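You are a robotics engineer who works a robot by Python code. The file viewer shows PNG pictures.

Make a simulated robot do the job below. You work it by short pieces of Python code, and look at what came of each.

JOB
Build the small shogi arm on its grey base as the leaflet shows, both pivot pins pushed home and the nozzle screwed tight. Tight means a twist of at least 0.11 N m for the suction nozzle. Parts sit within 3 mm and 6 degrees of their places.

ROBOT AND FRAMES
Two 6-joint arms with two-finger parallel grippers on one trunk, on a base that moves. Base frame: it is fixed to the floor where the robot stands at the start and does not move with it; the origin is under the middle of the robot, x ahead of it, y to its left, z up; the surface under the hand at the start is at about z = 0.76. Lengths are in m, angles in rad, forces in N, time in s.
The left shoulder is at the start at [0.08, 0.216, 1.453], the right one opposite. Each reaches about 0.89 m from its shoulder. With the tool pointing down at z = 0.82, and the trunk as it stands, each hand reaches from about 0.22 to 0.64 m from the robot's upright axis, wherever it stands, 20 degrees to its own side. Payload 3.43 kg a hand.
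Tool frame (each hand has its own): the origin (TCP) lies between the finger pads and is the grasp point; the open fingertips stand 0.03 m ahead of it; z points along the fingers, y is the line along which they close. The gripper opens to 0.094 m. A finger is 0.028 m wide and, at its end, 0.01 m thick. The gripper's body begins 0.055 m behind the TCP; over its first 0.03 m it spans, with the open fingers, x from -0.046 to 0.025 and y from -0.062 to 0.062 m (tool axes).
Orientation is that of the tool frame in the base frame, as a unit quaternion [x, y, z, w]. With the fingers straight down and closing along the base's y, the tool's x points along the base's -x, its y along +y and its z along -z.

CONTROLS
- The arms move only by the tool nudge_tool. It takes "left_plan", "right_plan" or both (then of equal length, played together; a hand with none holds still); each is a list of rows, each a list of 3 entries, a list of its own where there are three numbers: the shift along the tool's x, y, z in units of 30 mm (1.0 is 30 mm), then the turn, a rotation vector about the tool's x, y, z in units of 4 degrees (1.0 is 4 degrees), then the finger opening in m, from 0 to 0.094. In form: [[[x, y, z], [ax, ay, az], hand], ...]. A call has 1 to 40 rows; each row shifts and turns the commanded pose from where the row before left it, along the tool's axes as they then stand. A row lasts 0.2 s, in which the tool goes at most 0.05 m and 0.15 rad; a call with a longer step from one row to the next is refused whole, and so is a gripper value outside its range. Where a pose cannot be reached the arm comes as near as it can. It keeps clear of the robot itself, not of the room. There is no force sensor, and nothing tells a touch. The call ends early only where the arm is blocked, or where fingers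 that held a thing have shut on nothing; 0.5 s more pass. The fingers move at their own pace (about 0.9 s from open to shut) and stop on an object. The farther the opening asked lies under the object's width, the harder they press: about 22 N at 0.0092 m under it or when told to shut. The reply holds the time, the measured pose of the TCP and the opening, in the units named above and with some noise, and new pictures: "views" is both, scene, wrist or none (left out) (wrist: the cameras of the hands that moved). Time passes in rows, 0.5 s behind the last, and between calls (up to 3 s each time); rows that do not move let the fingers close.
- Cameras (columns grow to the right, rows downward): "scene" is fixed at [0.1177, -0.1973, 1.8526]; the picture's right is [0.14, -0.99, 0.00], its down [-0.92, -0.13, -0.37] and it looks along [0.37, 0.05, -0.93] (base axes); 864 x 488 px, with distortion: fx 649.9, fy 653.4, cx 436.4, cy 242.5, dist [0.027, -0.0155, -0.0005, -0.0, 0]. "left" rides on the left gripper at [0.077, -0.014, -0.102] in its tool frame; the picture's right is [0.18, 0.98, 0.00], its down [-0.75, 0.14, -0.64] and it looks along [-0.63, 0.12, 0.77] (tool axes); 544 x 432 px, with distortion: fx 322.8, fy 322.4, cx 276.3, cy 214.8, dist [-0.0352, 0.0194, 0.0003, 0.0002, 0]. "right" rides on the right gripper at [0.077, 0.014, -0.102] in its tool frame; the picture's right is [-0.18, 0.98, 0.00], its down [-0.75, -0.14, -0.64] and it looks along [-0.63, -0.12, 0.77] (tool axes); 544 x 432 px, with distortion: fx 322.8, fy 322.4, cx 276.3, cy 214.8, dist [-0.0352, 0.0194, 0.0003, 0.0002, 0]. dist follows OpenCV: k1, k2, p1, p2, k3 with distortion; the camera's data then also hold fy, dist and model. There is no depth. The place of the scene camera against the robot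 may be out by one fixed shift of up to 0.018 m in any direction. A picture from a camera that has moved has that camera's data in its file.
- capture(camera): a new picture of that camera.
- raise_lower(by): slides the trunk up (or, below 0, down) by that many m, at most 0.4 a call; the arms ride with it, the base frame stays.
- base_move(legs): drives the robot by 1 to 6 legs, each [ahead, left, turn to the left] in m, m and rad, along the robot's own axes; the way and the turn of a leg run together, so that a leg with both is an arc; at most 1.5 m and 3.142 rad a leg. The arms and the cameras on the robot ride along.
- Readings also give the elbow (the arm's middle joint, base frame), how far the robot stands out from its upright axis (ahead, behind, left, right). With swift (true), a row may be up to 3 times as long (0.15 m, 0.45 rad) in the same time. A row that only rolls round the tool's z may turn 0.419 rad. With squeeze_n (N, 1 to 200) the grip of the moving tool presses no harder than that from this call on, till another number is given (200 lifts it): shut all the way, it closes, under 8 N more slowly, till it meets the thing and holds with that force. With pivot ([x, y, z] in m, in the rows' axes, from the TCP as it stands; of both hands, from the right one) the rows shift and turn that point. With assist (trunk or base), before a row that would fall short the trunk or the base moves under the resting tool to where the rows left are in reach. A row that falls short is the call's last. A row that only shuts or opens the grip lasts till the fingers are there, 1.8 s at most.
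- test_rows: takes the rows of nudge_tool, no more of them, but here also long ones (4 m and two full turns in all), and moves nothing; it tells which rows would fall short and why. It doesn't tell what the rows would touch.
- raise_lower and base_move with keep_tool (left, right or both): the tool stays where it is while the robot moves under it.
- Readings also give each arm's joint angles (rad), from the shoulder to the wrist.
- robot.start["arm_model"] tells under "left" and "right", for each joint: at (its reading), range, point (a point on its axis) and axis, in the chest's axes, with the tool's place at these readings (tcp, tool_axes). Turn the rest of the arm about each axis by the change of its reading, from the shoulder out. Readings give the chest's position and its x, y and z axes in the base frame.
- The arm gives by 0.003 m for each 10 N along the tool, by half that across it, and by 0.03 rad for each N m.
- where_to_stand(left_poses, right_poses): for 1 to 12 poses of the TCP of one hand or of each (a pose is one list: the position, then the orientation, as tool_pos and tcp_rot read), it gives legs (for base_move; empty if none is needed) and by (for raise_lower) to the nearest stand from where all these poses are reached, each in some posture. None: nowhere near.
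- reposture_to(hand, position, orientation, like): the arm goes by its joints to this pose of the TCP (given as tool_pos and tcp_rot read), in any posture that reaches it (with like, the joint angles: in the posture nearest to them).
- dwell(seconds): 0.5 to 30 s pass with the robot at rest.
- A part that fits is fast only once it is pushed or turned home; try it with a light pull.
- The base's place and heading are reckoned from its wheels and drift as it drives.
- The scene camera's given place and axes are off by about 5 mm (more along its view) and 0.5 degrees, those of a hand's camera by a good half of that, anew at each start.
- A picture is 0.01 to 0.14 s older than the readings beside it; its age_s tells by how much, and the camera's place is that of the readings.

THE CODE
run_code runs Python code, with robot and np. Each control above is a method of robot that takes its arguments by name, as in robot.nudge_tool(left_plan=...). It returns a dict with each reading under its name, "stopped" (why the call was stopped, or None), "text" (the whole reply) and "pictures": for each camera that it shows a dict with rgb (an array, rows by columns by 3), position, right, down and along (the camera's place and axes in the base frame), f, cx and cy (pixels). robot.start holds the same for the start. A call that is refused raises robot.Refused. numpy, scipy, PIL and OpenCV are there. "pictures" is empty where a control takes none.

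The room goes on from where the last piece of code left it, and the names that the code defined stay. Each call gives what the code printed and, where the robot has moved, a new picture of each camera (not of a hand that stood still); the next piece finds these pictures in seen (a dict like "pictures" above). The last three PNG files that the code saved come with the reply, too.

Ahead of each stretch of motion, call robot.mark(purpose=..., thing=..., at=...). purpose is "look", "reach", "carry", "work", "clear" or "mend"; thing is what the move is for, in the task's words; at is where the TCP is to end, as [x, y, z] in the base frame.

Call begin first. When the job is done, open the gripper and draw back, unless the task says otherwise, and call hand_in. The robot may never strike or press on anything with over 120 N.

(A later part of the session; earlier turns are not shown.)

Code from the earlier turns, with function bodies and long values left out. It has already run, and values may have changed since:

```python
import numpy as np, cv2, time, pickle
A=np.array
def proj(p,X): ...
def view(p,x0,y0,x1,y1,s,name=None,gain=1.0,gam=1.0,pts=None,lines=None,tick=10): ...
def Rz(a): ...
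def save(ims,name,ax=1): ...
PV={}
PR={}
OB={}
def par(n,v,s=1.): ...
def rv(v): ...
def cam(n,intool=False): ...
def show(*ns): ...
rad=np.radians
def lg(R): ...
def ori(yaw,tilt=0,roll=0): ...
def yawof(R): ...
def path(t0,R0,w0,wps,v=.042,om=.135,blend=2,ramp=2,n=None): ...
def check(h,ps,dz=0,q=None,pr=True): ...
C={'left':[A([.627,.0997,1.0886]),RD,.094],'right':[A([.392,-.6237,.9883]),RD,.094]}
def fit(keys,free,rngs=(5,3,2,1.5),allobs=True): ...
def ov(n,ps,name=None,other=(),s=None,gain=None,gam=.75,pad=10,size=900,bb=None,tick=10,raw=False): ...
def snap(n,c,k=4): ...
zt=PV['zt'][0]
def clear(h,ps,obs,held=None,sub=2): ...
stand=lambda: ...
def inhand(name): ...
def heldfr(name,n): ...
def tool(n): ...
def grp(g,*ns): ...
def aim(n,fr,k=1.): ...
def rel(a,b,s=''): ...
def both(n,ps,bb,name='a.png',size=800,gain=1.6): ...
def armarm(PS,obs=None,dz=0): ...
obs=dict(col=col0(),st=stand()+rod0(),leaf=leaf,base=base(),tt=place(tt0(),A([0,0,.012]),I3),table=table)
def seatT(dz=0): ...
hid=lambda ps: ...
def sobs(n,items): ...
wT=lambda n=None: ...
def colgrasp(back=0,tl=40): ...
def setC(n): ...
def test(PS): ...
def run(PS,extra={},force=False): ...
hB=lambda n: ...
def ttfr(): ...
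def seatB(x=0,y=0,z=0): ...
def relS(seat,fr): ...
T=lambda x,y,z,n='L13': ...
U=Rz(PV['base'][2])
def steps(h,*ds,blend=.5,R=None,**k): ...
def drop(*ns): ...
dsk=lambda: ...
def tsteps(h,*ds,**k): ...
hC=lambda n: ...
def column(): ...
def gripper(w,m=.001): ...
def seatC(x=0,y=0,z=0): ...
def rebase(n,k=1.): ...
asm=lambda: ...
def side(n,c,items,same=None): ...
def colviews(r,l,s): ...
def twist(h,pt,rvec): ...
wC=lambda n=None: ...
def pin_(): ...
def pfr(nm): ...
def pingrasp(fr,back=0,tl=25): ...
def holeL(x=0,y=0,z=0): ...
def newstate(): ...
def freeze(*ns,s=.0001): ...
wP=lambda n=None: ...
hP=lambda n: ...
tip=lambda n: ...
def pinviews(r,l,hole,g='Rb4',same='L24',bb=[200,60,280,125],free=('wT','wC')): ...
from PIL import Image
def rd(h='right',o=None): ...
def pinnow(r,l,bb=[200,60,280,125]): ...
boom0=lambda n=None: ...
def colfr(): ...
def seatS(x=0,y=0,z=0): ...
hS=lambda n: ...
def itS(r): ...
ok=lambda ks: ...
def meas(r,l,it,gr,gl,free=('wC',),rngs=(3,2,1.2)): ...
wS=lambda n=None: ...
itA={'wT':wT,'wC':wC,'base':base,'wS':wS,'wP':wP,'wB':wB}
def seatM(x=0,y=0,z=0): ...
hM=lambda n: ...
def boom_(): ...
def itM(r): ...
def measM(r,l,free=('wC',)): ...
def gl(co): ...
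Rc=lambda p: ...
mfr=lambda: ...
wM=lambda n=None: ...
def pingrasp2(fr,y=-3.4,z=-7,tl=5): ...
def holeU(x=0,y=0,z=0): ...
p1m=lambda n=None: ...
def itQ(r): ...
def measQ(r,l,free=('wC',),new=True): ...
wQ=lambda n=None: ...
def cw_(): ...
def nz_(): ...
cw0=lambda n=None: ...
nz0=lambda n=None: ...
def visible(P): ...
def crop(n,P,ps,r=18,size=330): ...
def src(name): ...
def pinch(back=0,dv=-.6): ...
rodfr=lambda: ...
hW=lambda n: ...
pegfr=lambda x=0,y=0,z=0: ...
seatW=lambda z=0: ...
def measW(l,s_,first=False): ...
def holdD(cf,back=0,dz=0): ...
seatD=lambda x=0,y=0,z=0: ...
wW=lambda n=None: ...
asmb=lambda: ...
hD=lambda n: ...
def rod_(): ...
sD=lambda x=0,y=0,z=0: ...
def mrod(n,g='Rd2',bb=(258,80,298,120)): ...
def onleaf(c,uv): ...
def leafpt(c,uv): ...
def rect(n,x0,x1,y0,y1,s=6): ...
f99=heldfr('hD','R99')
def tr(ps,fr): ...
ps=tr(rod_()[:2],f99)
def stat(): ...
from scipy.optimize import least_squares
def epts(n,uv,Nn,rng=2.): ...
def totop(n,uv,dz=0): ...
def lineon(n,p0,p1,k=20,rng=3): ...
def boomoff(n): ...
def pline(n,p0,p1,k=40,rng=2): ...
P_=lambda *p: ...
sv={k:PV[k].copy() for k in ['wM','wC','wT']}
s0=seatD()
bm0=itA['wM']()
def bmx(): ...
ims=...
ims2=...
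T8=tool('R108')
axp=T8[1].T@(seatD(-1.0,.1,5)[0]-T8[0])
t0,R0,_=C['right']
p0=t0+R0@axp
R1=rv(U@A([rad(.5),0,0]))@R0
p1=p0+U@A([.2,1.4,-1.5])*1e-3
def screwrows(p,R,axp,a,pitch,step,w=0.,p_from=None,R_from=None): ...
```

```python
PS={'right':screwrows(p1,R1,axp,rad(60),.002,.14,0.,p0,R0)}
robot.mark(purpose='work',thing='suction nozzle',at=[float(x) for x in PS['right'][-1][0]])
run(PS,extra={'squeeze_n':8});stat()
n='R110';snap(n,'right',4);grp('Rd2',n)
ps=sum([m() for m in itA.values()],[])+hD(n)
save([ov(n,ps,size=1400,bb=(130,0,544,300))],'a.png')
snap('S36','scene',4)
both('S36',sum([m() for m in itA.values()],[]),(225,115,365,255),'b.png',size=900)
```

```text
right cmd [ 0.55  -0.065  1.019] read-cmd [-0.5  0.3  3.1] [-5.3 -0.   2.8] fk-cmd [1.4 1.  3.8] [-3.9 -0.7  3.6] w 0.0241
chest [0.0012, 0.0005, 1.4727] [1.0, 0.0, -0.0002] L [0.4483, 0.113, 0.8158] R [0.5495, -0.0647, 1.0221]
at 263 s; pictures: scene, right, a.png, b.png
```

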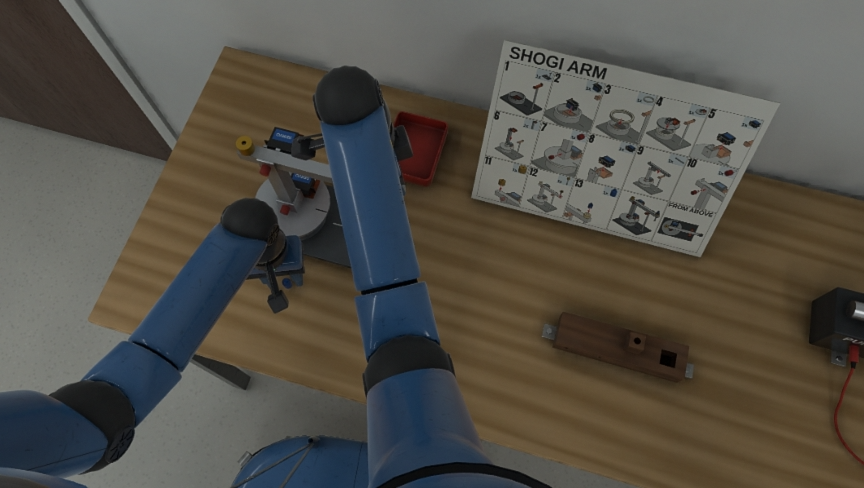

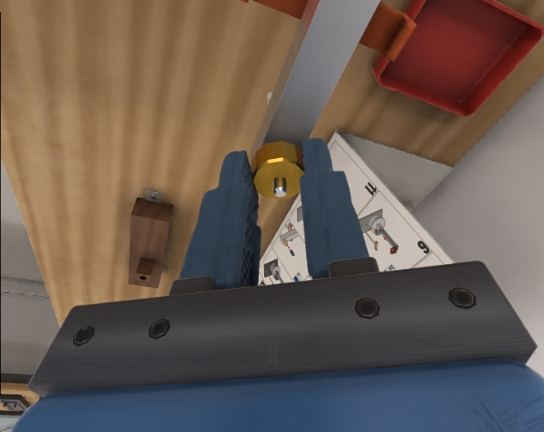

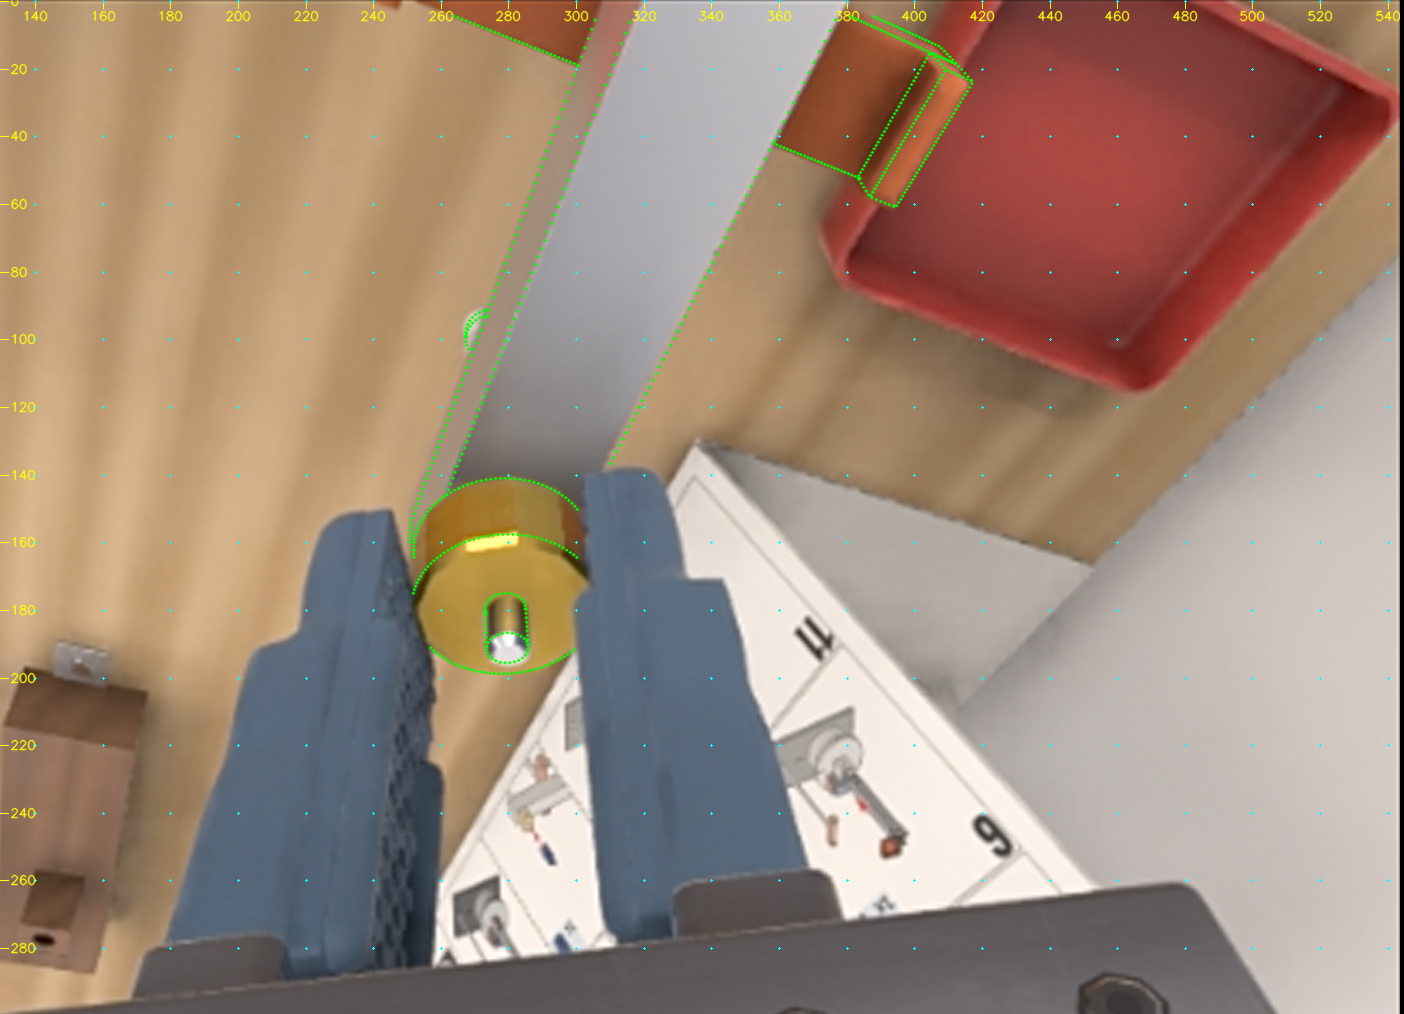

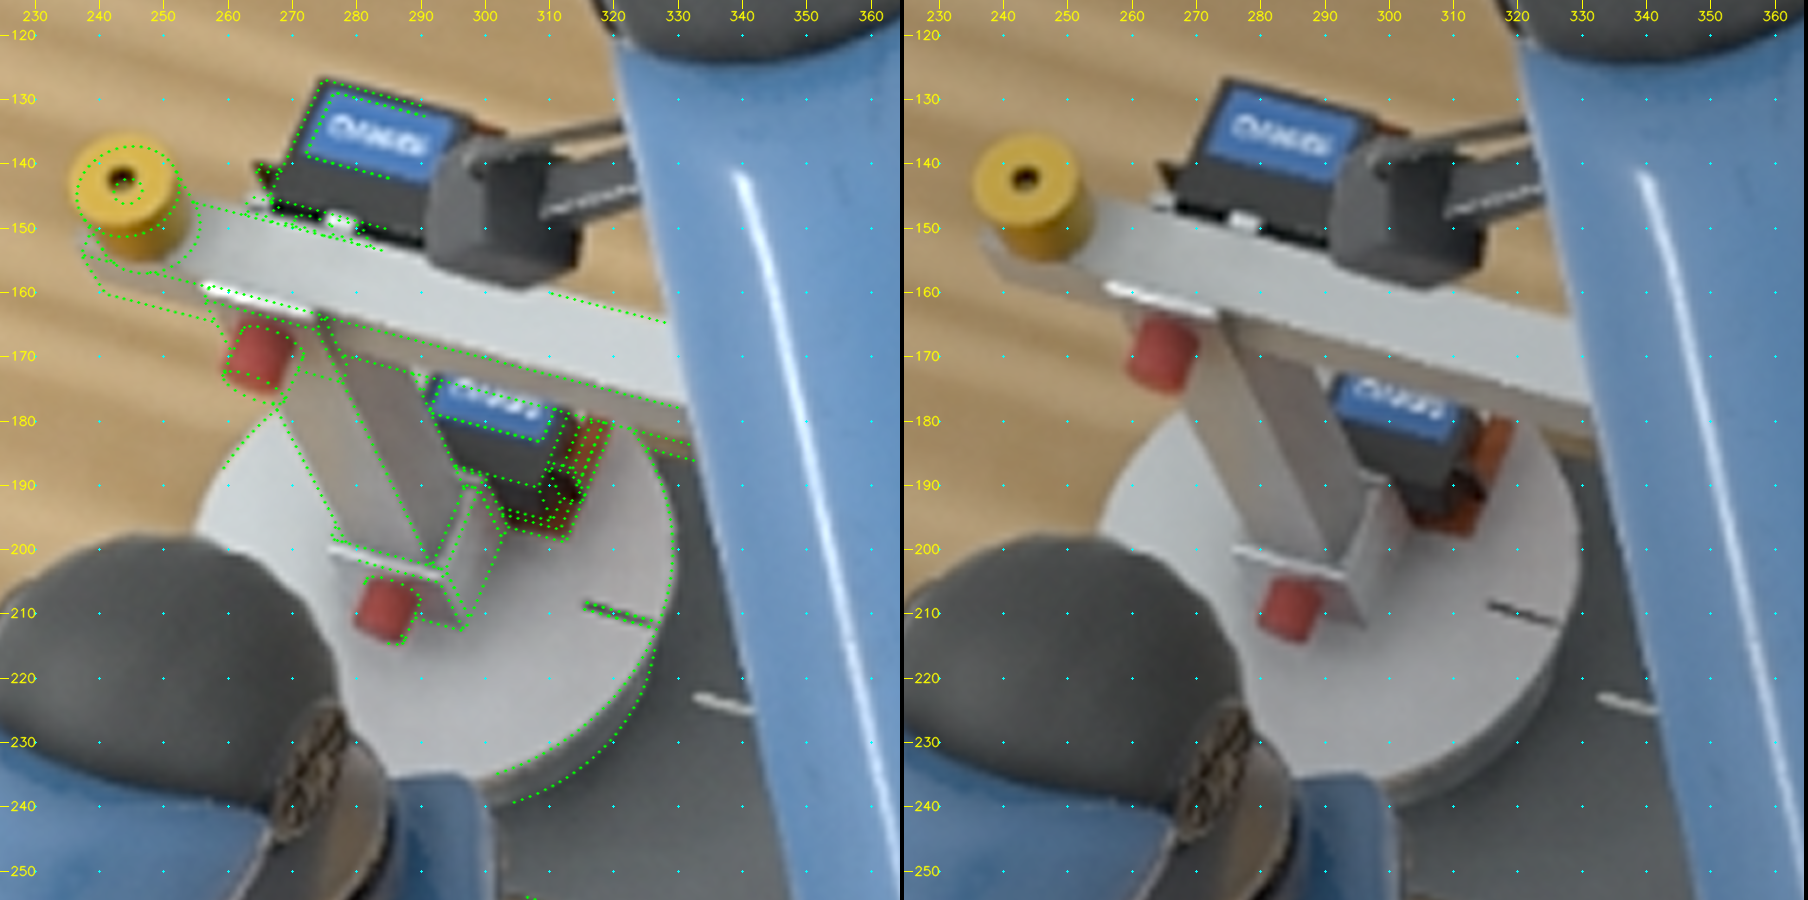

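```python
tg=aim('R109',(seatD(0,0,37.5)[0],ori(-68)))
print(tg[0],C['right'][0],np.degrees(lg(tg[1]@ori(-68).T)),yawof(C['right'][1]))
y0=yawof(C['right'][1])
tN=tg[0]
def rolls(t,y0,y1,w,step=.40,dz=0.,ease=True):
    a=abs(rad(y1-y0));N=int(np.ceil(a/step+(1 if ease else 0)-1e-6));wt=np.ones(N)
    if ease and N>2: wt[0]=wt[-1]=.5
    s=np.cumsum(wt)/wt.sum()
    return [(t+A([0,0,dz*k]),ori(y0+(y1-y0)*k),w) for k in s]
t0,R0,_=C['right']
ps=[(t0,R0,.037)]+path(t0,R0,.037,[(tN,ori(y0+8),.037)],blend=.5)+rolls(tN,y0+8,y0+240,.037)
PS={'right':ps};check('right',ps);clear('right',ps,obs);armarm(PS,obs);print(test(PS))
```

```text
[ 0.5526 -0.0709  1.0138] [ 0.55  -0.065  1.019] [ 0.2948  0.0347 -0.2043] -67.8958115674299
right 16 rows err 0.0000 margin [1.49 1.56 1.07 2.7  0.12 0.29] end [-0.3   0.41  1.47  0.   -1.88 -2.71] elbow [ 0.25 -0.16  1.16] minz 1.15 maxdq 0.37
right clear {'fing-base': (25.2, 7), 'fing-boom': (3.6, 6)}
arm-arm 0.061 @0 links-obs 0.051 @0
every row is in reach
at 263 s; pictures: scene
```

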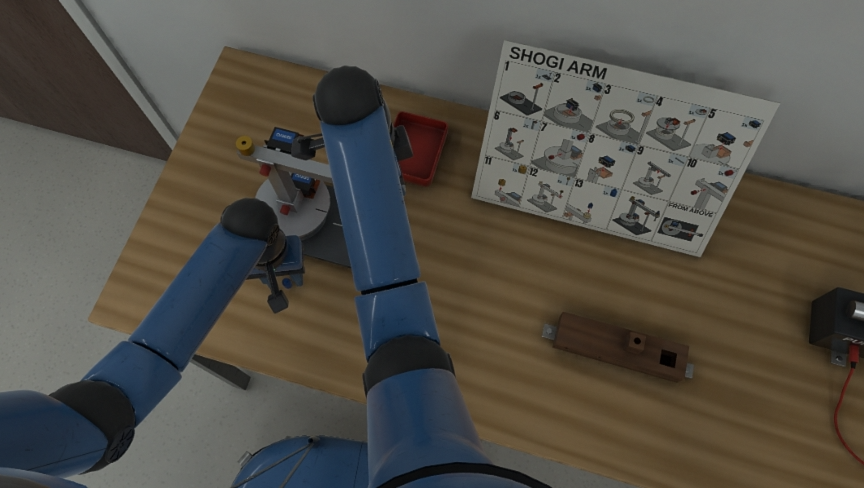

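```python
Qc=rv(A([.0045,.0005,0]))
def rolls(t,y0,y1,w,step=.40,dz=0.,ease=True):
    a=abs(rad(y1-y0));N=int(np.ceil(a/step+(1 if ease else 0)-1e-6));wt=np.ones(N)
    if ease and N>2: wt[0]=wt[-1]=.5
    s=np.cumsum(wt)/wt.sum()
    return [(t+A([0,0,dz*k]),Qc@ori(y0+(y1-y0)*k),w) for k in s]
tN=tg[0]+[0,0,.001]
ps=[(t0,R0,.037)]+path(t0,R0,.037,[(tN,Qc@ori(y0+8),.037)],blend=.5)+rolls(tN,y0+8,y0+240,.037)
PS={'right':ps};YW=y0+240
robot.mark(purpose='reach',thing='suction nozzle',at=[float(x) for x in tN])
run(PS);stat()
n='R111';snap(n,'right',4);grp('Rd3',n)
ps=sum([m() for m in itA.values()],[])+tr(rod_(),seatD(0,0,5))
save([ov(n,ps,size=1400,bb=(0,0,400,280))],'a.png')
```

```text
right cmd [ 0.5526 -0.0709  1.0148] read-cmd [0.7 1.1 3.6] [ 1.3 -2.9  7.7] fk-cmd [0.6 0.6 4. ] [-0.8 -3.9  6.2] w 0.0371
chest [0.0004, -0.0001, 1.473] [1.0, 0.0, 0.0] L [0.4482, 0.1129, 0.8159] R [0.5533, -0.0698, 1.0184]
at 267 s; pictures: scene, right, a.png
```

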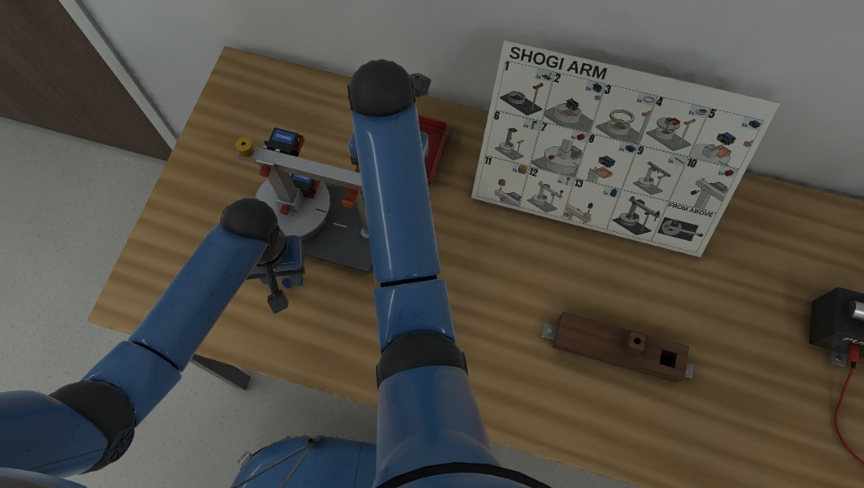

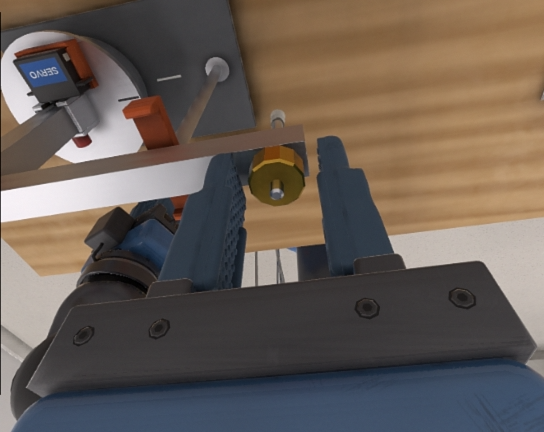

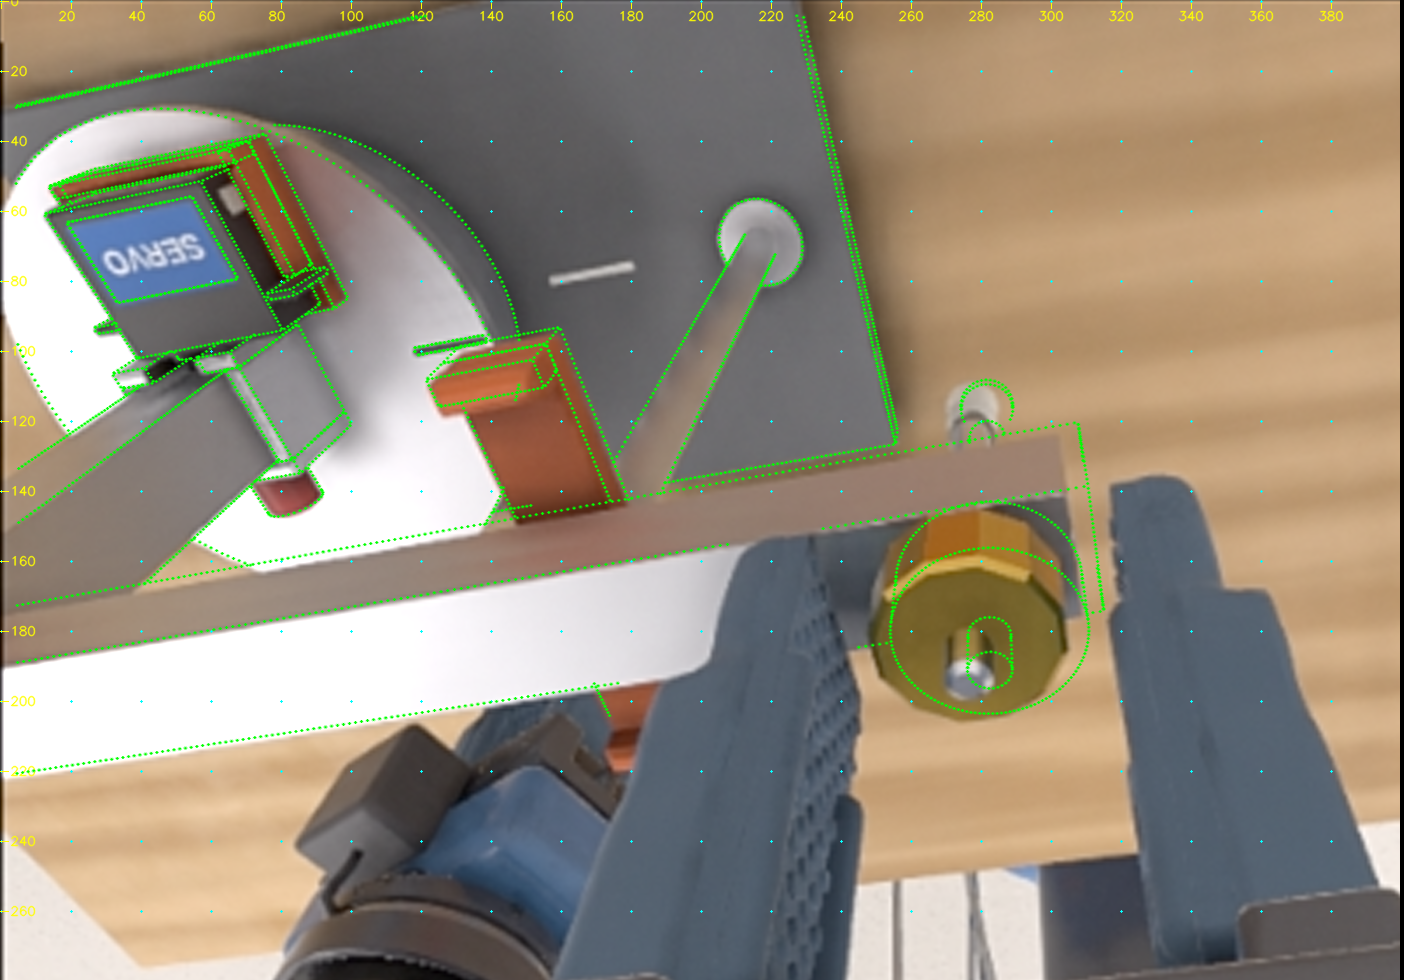

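```python
def segfit(n,segs,p0,sig,rngs=(5,3,1.5,1.),mask=None,step=1.5):
    p=A(p0,float);c=cam(n);sig=A(sig,float)
    for rg in rngs:
        S=A(segs(p));I=[];s=[];uv=[];Nn=[]
        for i,(a,b) in enumerate(S):
            q=proj(c,A([a,b]));L=np.linalg.norm(q[1]-q[0]);k=int((L-3)/step)
            if k<1: continue
            ss=np.linspace(2/L,1-2/L,k);X=a+ss[:,None]*(b-a);u=proj(c,np.r_[X,X[:1]])[:-1];u2=proj(c,np.r_[X,X[:1]]+1e-3*(b-a))[:-1];T=u2-u;T/=np.linalg.norm(T,axis=1)[:,None]
            I+=[i]*k;s+=list(ss);uv+=list(u);Nn+=list(np.c_[T[:,1],-T[:,0]])
        I,s,uv,Nn=map(A,(I,s,uv,Nn));I=I.astype(int)
        k=(uv[:,0]>4)&(uv[:,0]<540)&(uv[:,1]>4)
        if mask: k&=mask(uv[:,0],uv[:,1])
        I,s,uv,Nn=I[k],s[k],uv[k],Nn[k];q,g=epts(n,uv,Nn,rg);k=(g>2.5)&(np.linalg.norm(q-uv,axis=1)<rg-.05);I,s,q,Nn=I[k],s[k],q[k],Nn[k]
        def f(x):
            S=A(segs(x));X=S[I,0]+s[:,None]*(S[I,1]-S[I,0]);return np.r_[((proj(c,X)-q)*Nn).sum(1)/.4,(x-p0)/sig]
        r=least_squares(f,p,loss='soft_l1',x_scale=np.minimum(sig,1));p=r.x
    return p,q,np.sqrt(np.mean(r.fun**2))*.4
def ring(R,z,ph): a=rad(ph+15+30*np.arange(13));return np.c_[R*np.cos(a),R*np.sin(a),0*a+z]
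def colsegs(n,fr):
    o=fr[1].T@(cam(n)['position']-fr[0]);az=np.arctan2(o[1],o[0])
    def segs(p,ph0=[None]):
        x,y,z,ph,R,h=p;W=lambda X:fr[0]+(X+[x,y,z])@fr[1].T*1e-3
        if ph0[0] is None: ph0[0]=ph
        lo,hi=W(ring(R,1,ph)),W(ring(R,1+h,ph));out=[]
        for i in range(12):
            cs=np.cos(rad(ph0[0]+30+30*i)-az);out.append((hi[i],hi[i+1]))
            if cs>.3: out+=[(lo[i],lo[i+1])]
            if np.cos(rad(ph0[0]+15+30*i)-az)>.5: out.append((lo[i],hi[i]))
        return out
    return segs
def drawsegs(n,S,bb,size=800,q=None):
    c=cam(n);bb=A(bb);s=size/max(bb[2:]-bb[:2]);im=view(c,*bb,s,None,1.3)
    for a,b in S:
        for u in (proj(c,np.linspace(a,b,8))-bb[:2]+.5)*s-.5: cv2.circle(im,tuple(int(v) for v in np.round(u*16)),18,(0,255,0),-1,cv2.LINE_AA,4)
    return im
n='R111'
it3={k:itA[k] for k in ['base','wT','wB','wP']}
sobs(n,itA);fit([(n,k) for k in it3 if (n,k) in OB],['d_'+n,'g_Rd3'],(3,2,1.2),False);show('d_'+n,'g_Rd3')
fit([(n,k) for k in ['wC','wM']],['wC','wM'],(6,4,2,1.2),False);show('wC','wM');rel(s0,seatD(),'seat')
sg=colsegs(n,s0);p,q,e=segfit(n,sg,[-2.5,-.7,4,0,12.9,12],[3,3,3,5,.02,.3],rngs=(2.5,1.5,1));print(p,e)
rel(s0,tool(n),'tcp')
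save([drawsegs(n,sg(p),(235,100,335,215)),ov(n,sum([m() for m in itA.values()],[]),size=1150,bb=(0,0,330,230))[:800]],'a.png')
```

```text
rms 0.39 n 1114 N 12
d_R111 [ 0.2 -0.1 -0.1  0.2  0.5 -0. ] +- [0.5 0.5 0.5 1.3 1.3 1.3]
g_Rd3 [ 0.7 -0.2 -0.5  0.7  2.  -0.1] +- [0.5 0.5 0.6 1.4 1.4 1.4]
rms 0.4 n 549 N 12
wC [-0.9 -0.3  0.9 -7.4 19.6  4. ] +- [0.2 0.1 0.1 1.5 1.7 3.9]
wM [ 0.  -0.3 -0.1  4.4 -2.   0.4] +- [0.2 0.1 0.1 2.4 2.3 3.9]
seat mm [ 0.83 -1.29 -3.08] deg [0. 0. 0.]
[-2.5557  0.7643  4.4458 -0.4528 12.9007 11.9635] 0.1861906265256132
tcp mm [-1.38  1.03 37.66] deg [-126.68 -127.61    0.38]
at 267 s; pictures: a.png
```

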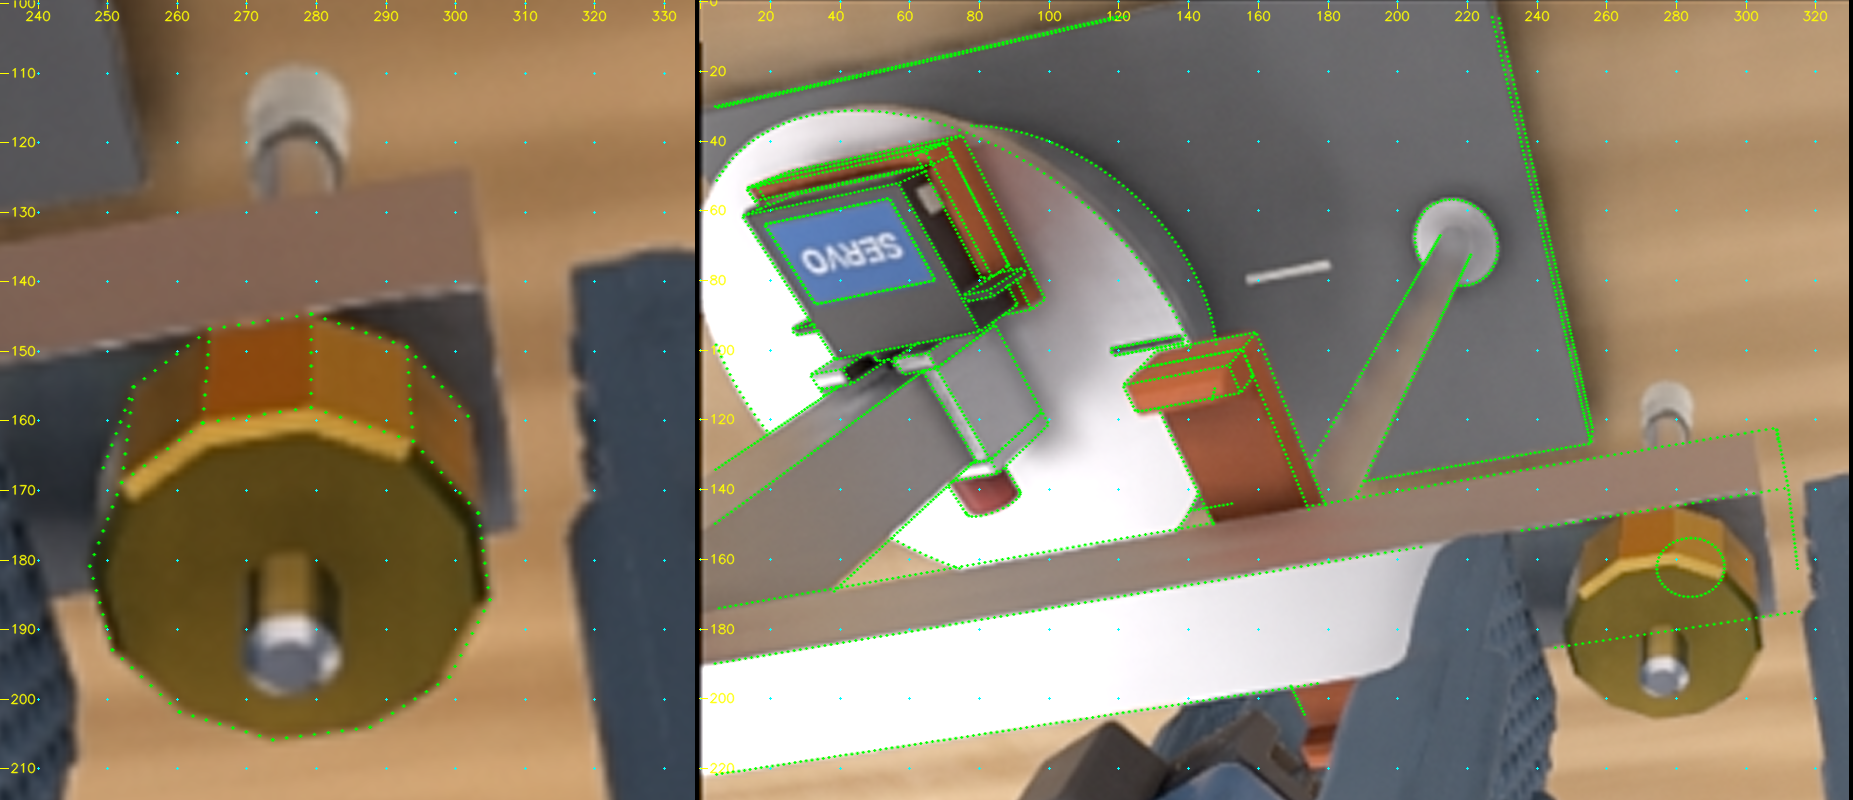

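```python
for k in sv: PV[k][:]=sv[k]
def bsegs(n,fr):
    sgn=np.sign((fr[1].T@(cam(n)['position']-fr[0]))[1])
    def segs(p):
        x,y,z,ya,w=p;W=lambda *X:fr[0]+fr[1]@(A([X[0]+x,X[1]+y+ya*X[0]*1e-3,X[2]+z*(1+X[0]/212)]))*1e-3;s=sgn*w
        return [(W(15.1,s,0),W(-130,s,0)),(W(15.1,s,-19.7),W(-130,s,-19.7)),(W(-40,-s,0),W(-130,-s,0)),(W(15.1,s,0),W(15.1,s,-19.7))]
    return segs
pb,q,e=segfit(n,bsegs(n,s0),[-2.5,0,0,0,10],[3,3,.01,10,.3],rngs=(3,1.5,1));print(pb,e)
p2,q,e=segfit(n,colsegs(n,s0),[-2.5,pb[1],4,0,12.9,12],[3,.01,3,5,.5,.3],rngs=(2.5,1.5,1));print(p2,e)
n='R108'
pb8,q,e=segfit(n,bsegs(n,s0),[-1,0,0,0,10],[3,3,.01,10,.3],rngs=(3,1.5,1));print(pb8,e)
p8,q,e=segfit(n,colsegs(n,s0),[-1,pb8[1],4,0,12.9,12],[3,.01,3,5,.5,.3],rngs=(2.5,1.5,1),mask=lambda x,y:(x>256)&(x<298));print(p8,e)
```

```text
[-2.8534  0.4319 -0.0019  5.6735  9.8217] 0.30892508324579293
[-2.6381  0.4319  3.9364 -0.511  12.9833 11.9371] 0.19779731694268635
[-0.6914 -0.1193 -0.0042  6.49    9.8127] 0.3686738009516227
[-0.7256 -0.1193  4.5418 -0.319  13.0877 12.0898] 0.17708715990256288
at 267 s; pictures: none, as the robot has not moved
```

```python
tN=C['right'][0]+U@A([0,-.7,0])*1e-3
robot.mark(purpose='work',thing='suction nozzle',at=[float(x) for x in tN])
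ps=[(tN,C['right'][1],.03),(tN,C['right'][1],0.),(tN,C['right'][1],0.)]+rolls(tN,YW,YW-180,0.,step=.3,dz=-.001)
PS={'right':ps};run(PS);YW-=180;stat()
def mcol(n,g,z0,x0=-1.3,y0=.3,ph=0,mask=lambda x,y:(x>256)&(x<298)):
    snap(n,'right',4);grp(g,n);sobs(n,itA);fit([(n,k) for k in it3 if (n,k) in OB],['d_'+n],(3,2,1.2),False);show('d_'+n)
    pb,q,e=segfit(n,bsegs(n,s0),[x0,y0,0,0,9.82],[3,3,3,10,.01],rngs=(4,2,1));print('boom',pb,e)
    p2,q,e=segfit(n,colsegs(n,s0),[pb[0],pb[1],z0+pb[2],ph,13,12],[3,.01,3,10,.5,.3],rngs=(3,1.5,1),mask=mask);print('collar',p2,e,'gap %.2f'%(p2[2]-pb[2]))
    rel(s0,tool(n),'tcp')
    save([drawsegs(n,colsegs(n,s0)(p2)+bsegs(n,s0)(pb),(225,95,345,215))],'a.png');return pb,p2
mcol('R112','Rd3',3)
snap('S37','scene',4)
both('S37',sum([m() for m in itA.values()],[]),(225,115,365,255),'b.png',size=700)
```

```text
right cmd [ 0.5519 -0.0708  1.0138] read-cmd [-1.4 -0.1  3.1] [ 1.3 -2.9  3.7] fk-cmd [-0.1  1.2  4.1] [ 1.6 -5.2  4.4] w 0.0248
chest [0.0004, -0.0, 1.473] [1.0, 0.0, 0.0] L [0.4482, 0.1129, 0.8159] R [0.5505, -0.0709, 1.0169]
rms 0.38 n 985 N 6
d_R112 [-0.4  0.1  0.3 -0.9 -2.7  2.6] +- [0.1 0.1 0.1 0.3 0.4 0.5]
boom [-0.3834  2.2852 -6.4718  1.1    10.1794] 0.6701950469034887
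collar [-0.7732  2.2851 -2.1471  0.9199 13.6137 12.5055] 0.19905500000947185 gap 4.32
tcp mm [-1.26 -1.67 37.07] deg [ 127.62 -126.8    -0.59]
at 271 s; pictures: scene, right, a.png, b.png
```

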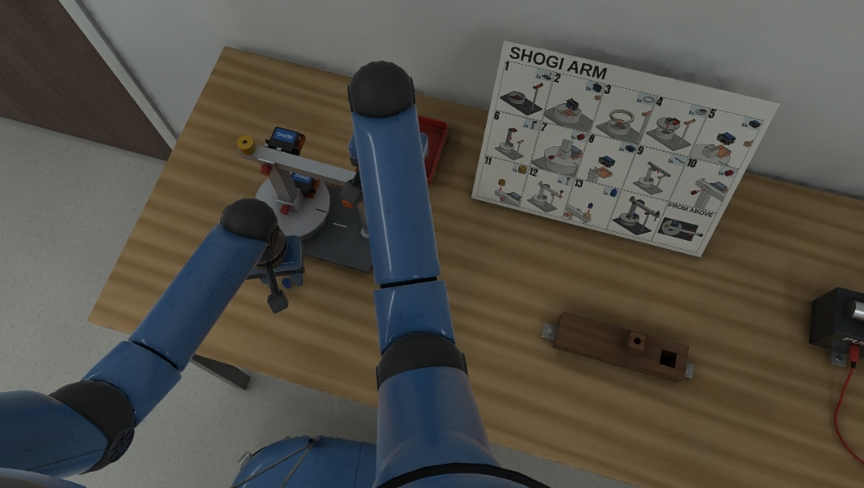

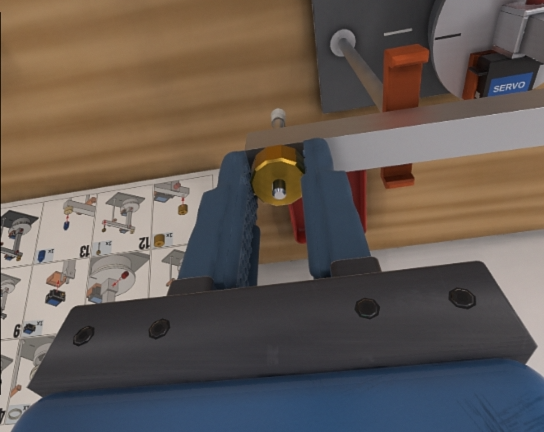

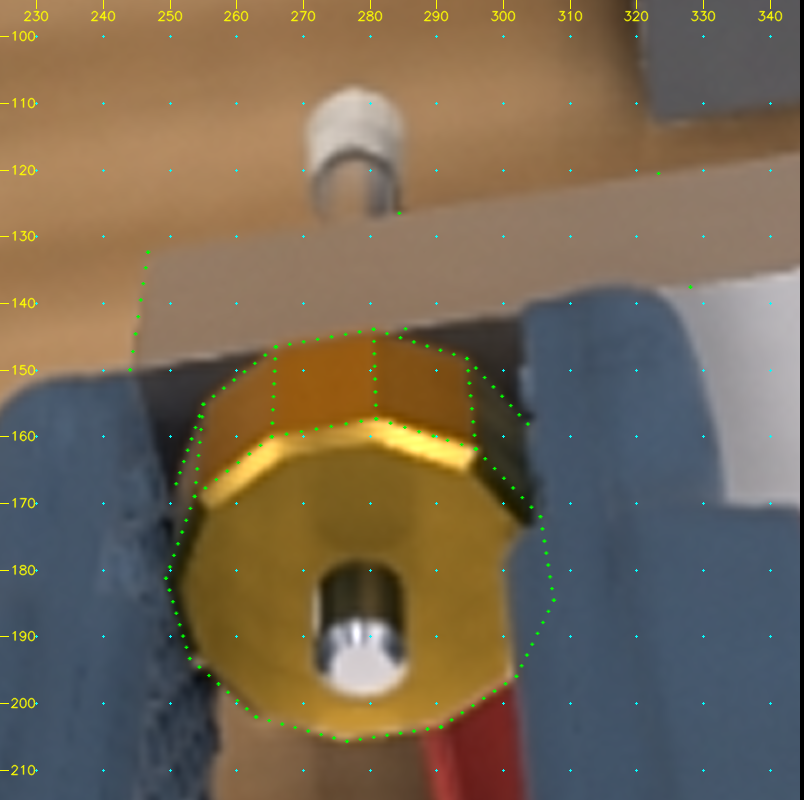

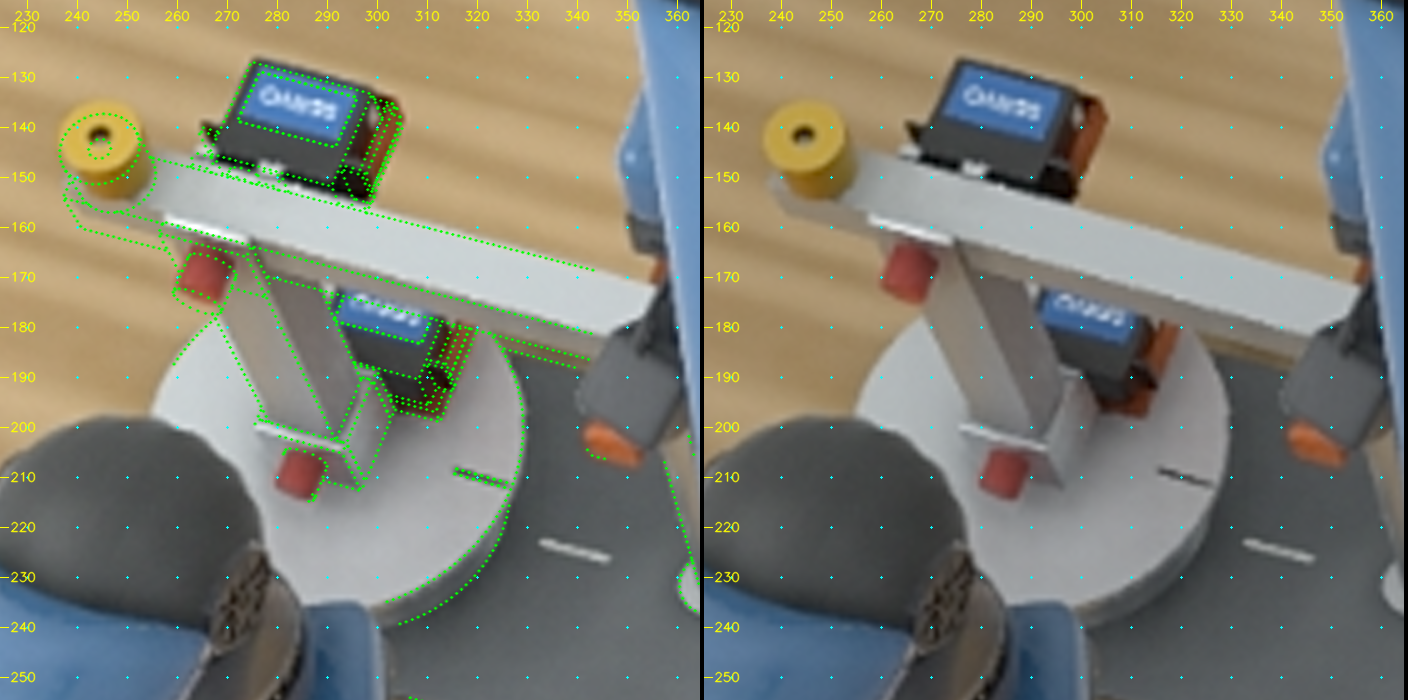

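```python
def bsegs(n,fr):
    sgn=np.sign((fr[1].T@(cam(n)['position']-fr[0]))[1])
    def segs(p):
        x,y,z,ya,w,ro=p;W=lambda *X:fr[0]+fr[1]@(A([X[0]+x,X[1]+y+ya*X[0]*1e-3-ro*1e-3*X[2],X[2]+ro*1e-3*X[1]+z*(1+X[0]/212)]))*1e-3;s=sgn*w
        return [(W(12,s,0),W(-11,s,0)),(W(-32,s,0),W(-130,s,0)),(W(15.1,s,-19.7),W(-130,s,-19.7)),(W(-40,-s,0),W(-130,-s,0)),(W(15.1,s,0),W(15.1,s,-19.7))]
    return segs
def gapfit(n,x0,y0,ya0,z0,ph=0,zb=0,mask=lambda x,y:(x>256)&(x<298)):
    pb,q,e=segfit(n,bsegs(n,s0),[x0,y0,zb,ya0,9.85,0],[3,3,.01,10,.3,20],rngs=(4,3,2,1));print(n,'boom',np.round(pb,2),round(e,2))
    p2,q,e=segfit(n,colsegs(n,s0),[pb[0],pb[1],z0+pb[2],ph,13,12],[3,.01,3,10,.5,.3],rngs=(3,1.5,1),mask=mask);print('  collar',np.round(p2,2),round(e,2),'gap %.2f'%(p2[2]-pb[2]))
    return pb,p2
gapfit('R108',-.7,0,6,4.5);gapfit('R111',-2.8,.4,6,4,mask=None);pb,p2=gapfit('R112',-.8,-1,-10,4)
save([drawsegs('R112',colsegs('R112',s0)(p2)+bsegs('R112',s0)(pb),(225,0,544,215),1400)],'a.png')
```

```text
R108 boom [-0.62 -0.27  0.    6.82  9.75 29.66] 0.14
  collar [-0.74 -0.27  4.73 -0.34 13.07 12.08] 0.18 gap 4.73
R111 boom [ -2.86   0.61   0.     6.56   9.78 -21.64] 0.17
  collar [-2.6   0.61  4.23 -0.54 12.95 11.91] 0.2 gap 4.23
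R112 boom [ -1.66  -1.34  -0.   -14.24   9.83  22.31] 0.15
  collar [-1.35 -1.34  3.76  0.9  13.03 12.  ] 0.18 gap 3.76
at 271 s; pictures: a.png
```

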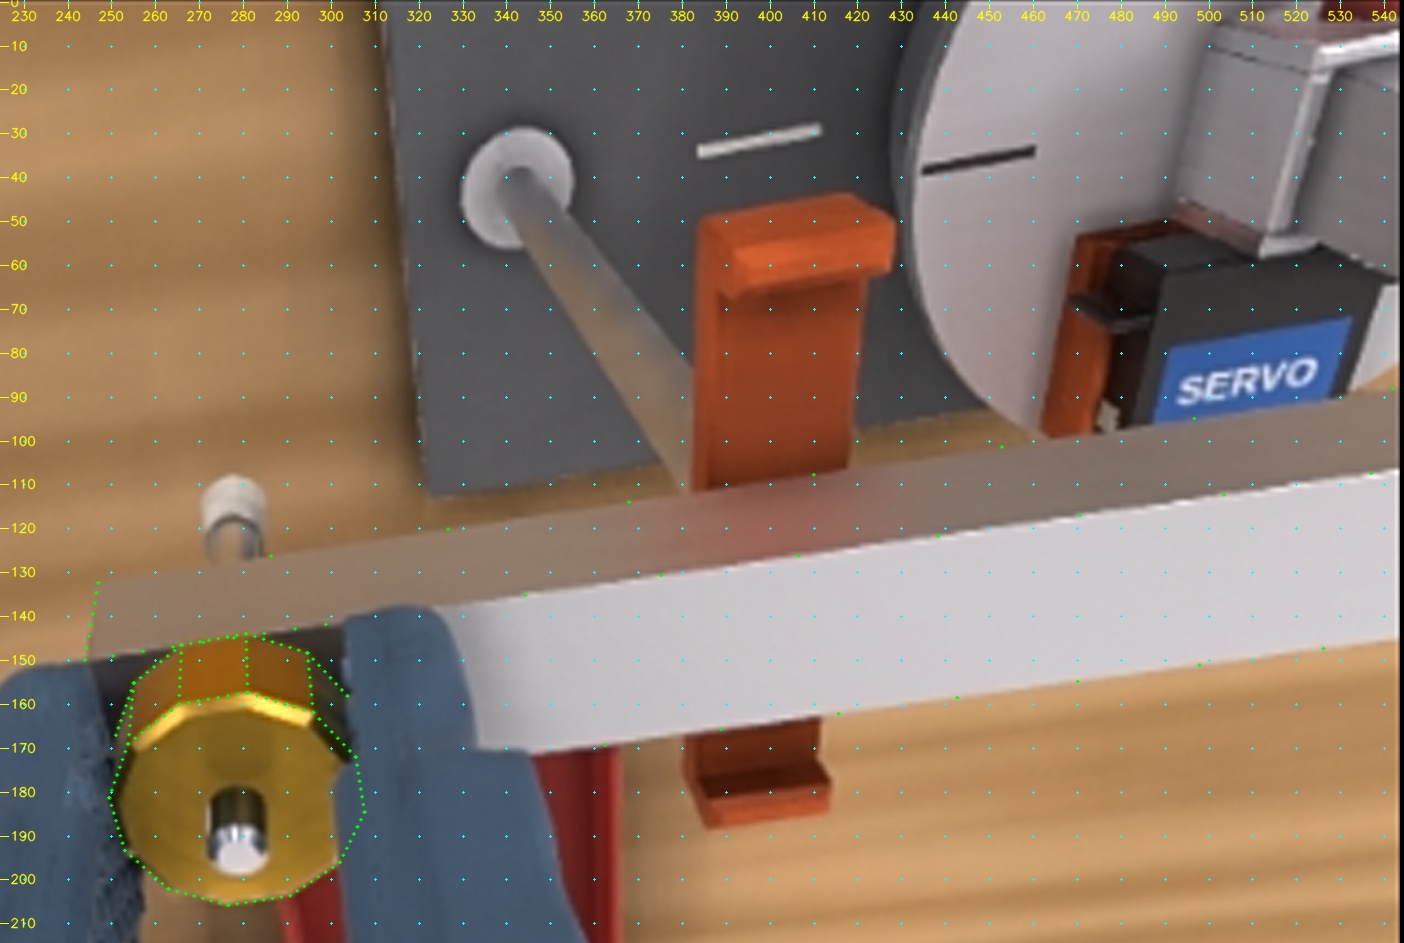

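```python
tN=C['right'][0]
ps=rolls(tN,YW,YW-142,0.,step=.3,dz=-.0005)
PS={'right':ps};check('right',ps);armarm(PS,obs);run(PS);YW-=142;stat()
n='R113';snap(n,'right',4);grp('Rd3',n)
ps=sum([m() for m in itA.values()],[])+tr(rod_(),seatD(-1.3,0,4.2))
save([ov(n,ps,size=1000,bb=(0,0,400,280))],'a.png')
snap('S38','scene',4)
both('S38',sum([m() for m in itA.values()],[]),(225,115,365,255),'b.png',size=700)
```

```text
right 10 rows err 0.0000 margin [1.57 1.57 1.1  2.86 0.12 0.09] end [-0.3   0.41  1.47  0.01 -1.88  2.91] elbow [ 0.25 -0.16  1.16] minz 1.16 maxdq 0.28
arm-arm 0.066 @1 links-obs 0.052 @0
right cmd [ 0.5519 -0.0708  1.0133] read-cmd [-0.6  0.3  3.5] [ 0.4 -3.3  2.9] fk-cmd [-0.1  0.4  3.4] [-0.8 -4.   5.1] w 0.0248
chest [0.0002, 0.0001, 1.473] [1.0, 0.0, 0.0001] L [0.4481, 0.113, 0.8159] R [0.5513, -0.0705, 1.0168]
at 274 s; pictures: scene, right, a.png, b.png
```

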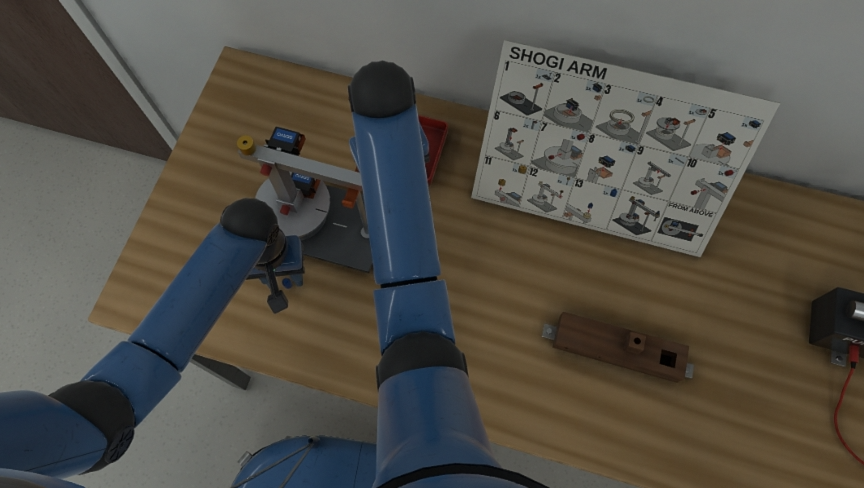

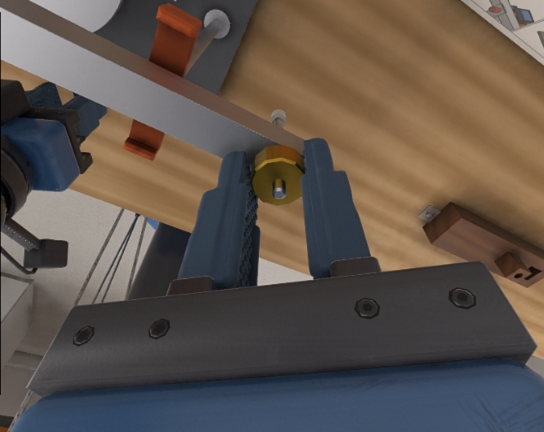

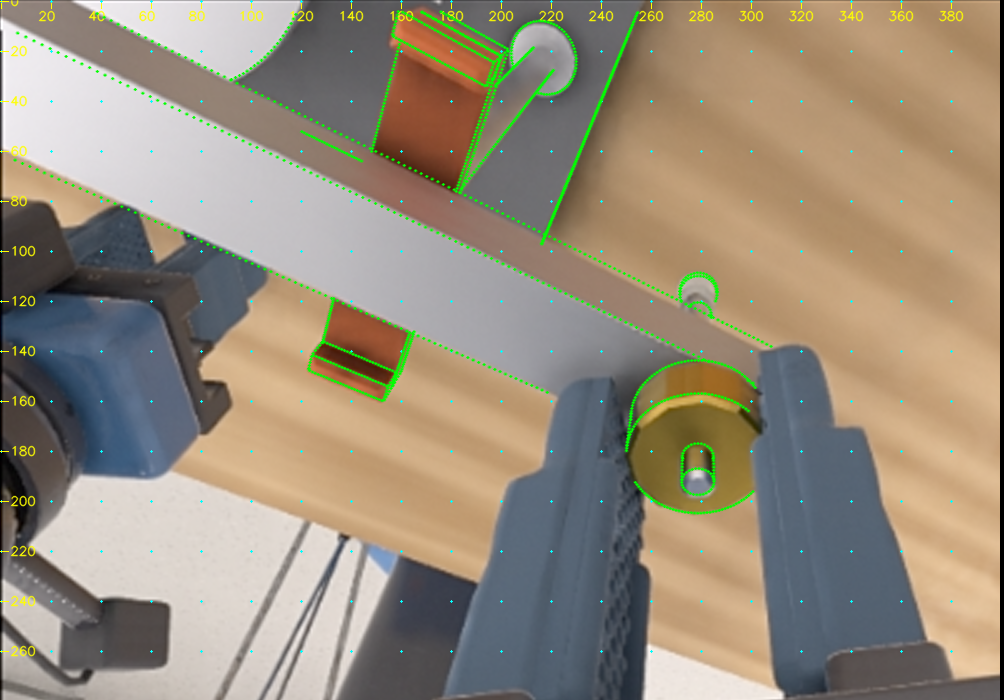

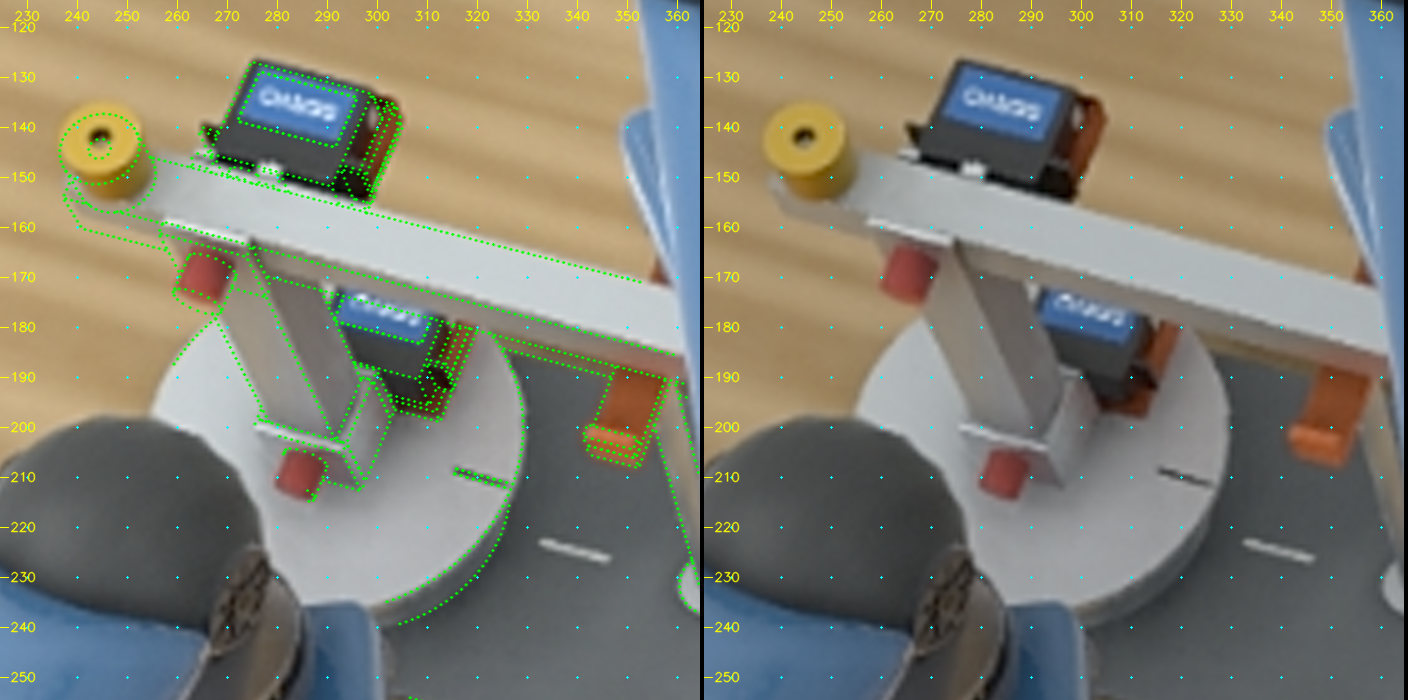

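```python
tN=C['right'][0]
robot.mark(purpose='reach',thing='suction nozzle',at=[float(x) for x in tN])
ps=[(tN,C['right'][1],.037)]+rolls(tN,YW,YW+330,.037,step=.41)
PS={'right':ps};run(PS);YW+=330;stat()
def mcol(n,z0,ph,x0=-1.3,y0=0,ya=0,zb=0,mask=None):
    snap(n,'right',4);grp('Rd3',n);sobs(n,itA);fit([(n,k) for k in it3 if (n,k) in OB],['d_'+n],(3,2,1.2),False);show('d_'+n)
    pb,p2=gapfit(n,x0,y0,ya,z0,ph,zb,mask);rel(s0,tool(n),'tcp')
    save([drawsegs(n,colsegs(n,s0)(p2)+bsegs(n,s0)(pb),(215,95,335,215))],'a.png');return pb,p2
mcol('R114',3.3,8);
```

```text
right cmd [ 0.5519 -0.0708  1.0133] read-cmd [-0.8  0.7  3.5] [-0.5  3.5  4.2] fk-cmd [-0.1  0.2  3.7] [-2.6  2.1  4.5] w 0.037
chest [0.0006, -0.0, 1.473] [1.0, 0.0, -0.0002] L [0.4483, 0.1129, 0.8158] R [0.5511, -0.0701, 1.0168]
rms 0.42 n 1089 N 6
d_R114 [ 0.2  0.   0.4  0.4 -4.5 -1.6] +- [0.1 0.1 0.1 0.3 0.5 0.5]
R114 boom [ -1.29  -0.41   0.    -5.98   9.82 -18.31] 0.19
  collar [-0.99 -0.41  2.69  8.48 12.88 12.  ] 0.21 gap 2.69
tcp mm [-1.05 -0.84 36.16] deg [-117.81 -135.92    0.34]
at 278 s; pictures: scene, right, a.png
```

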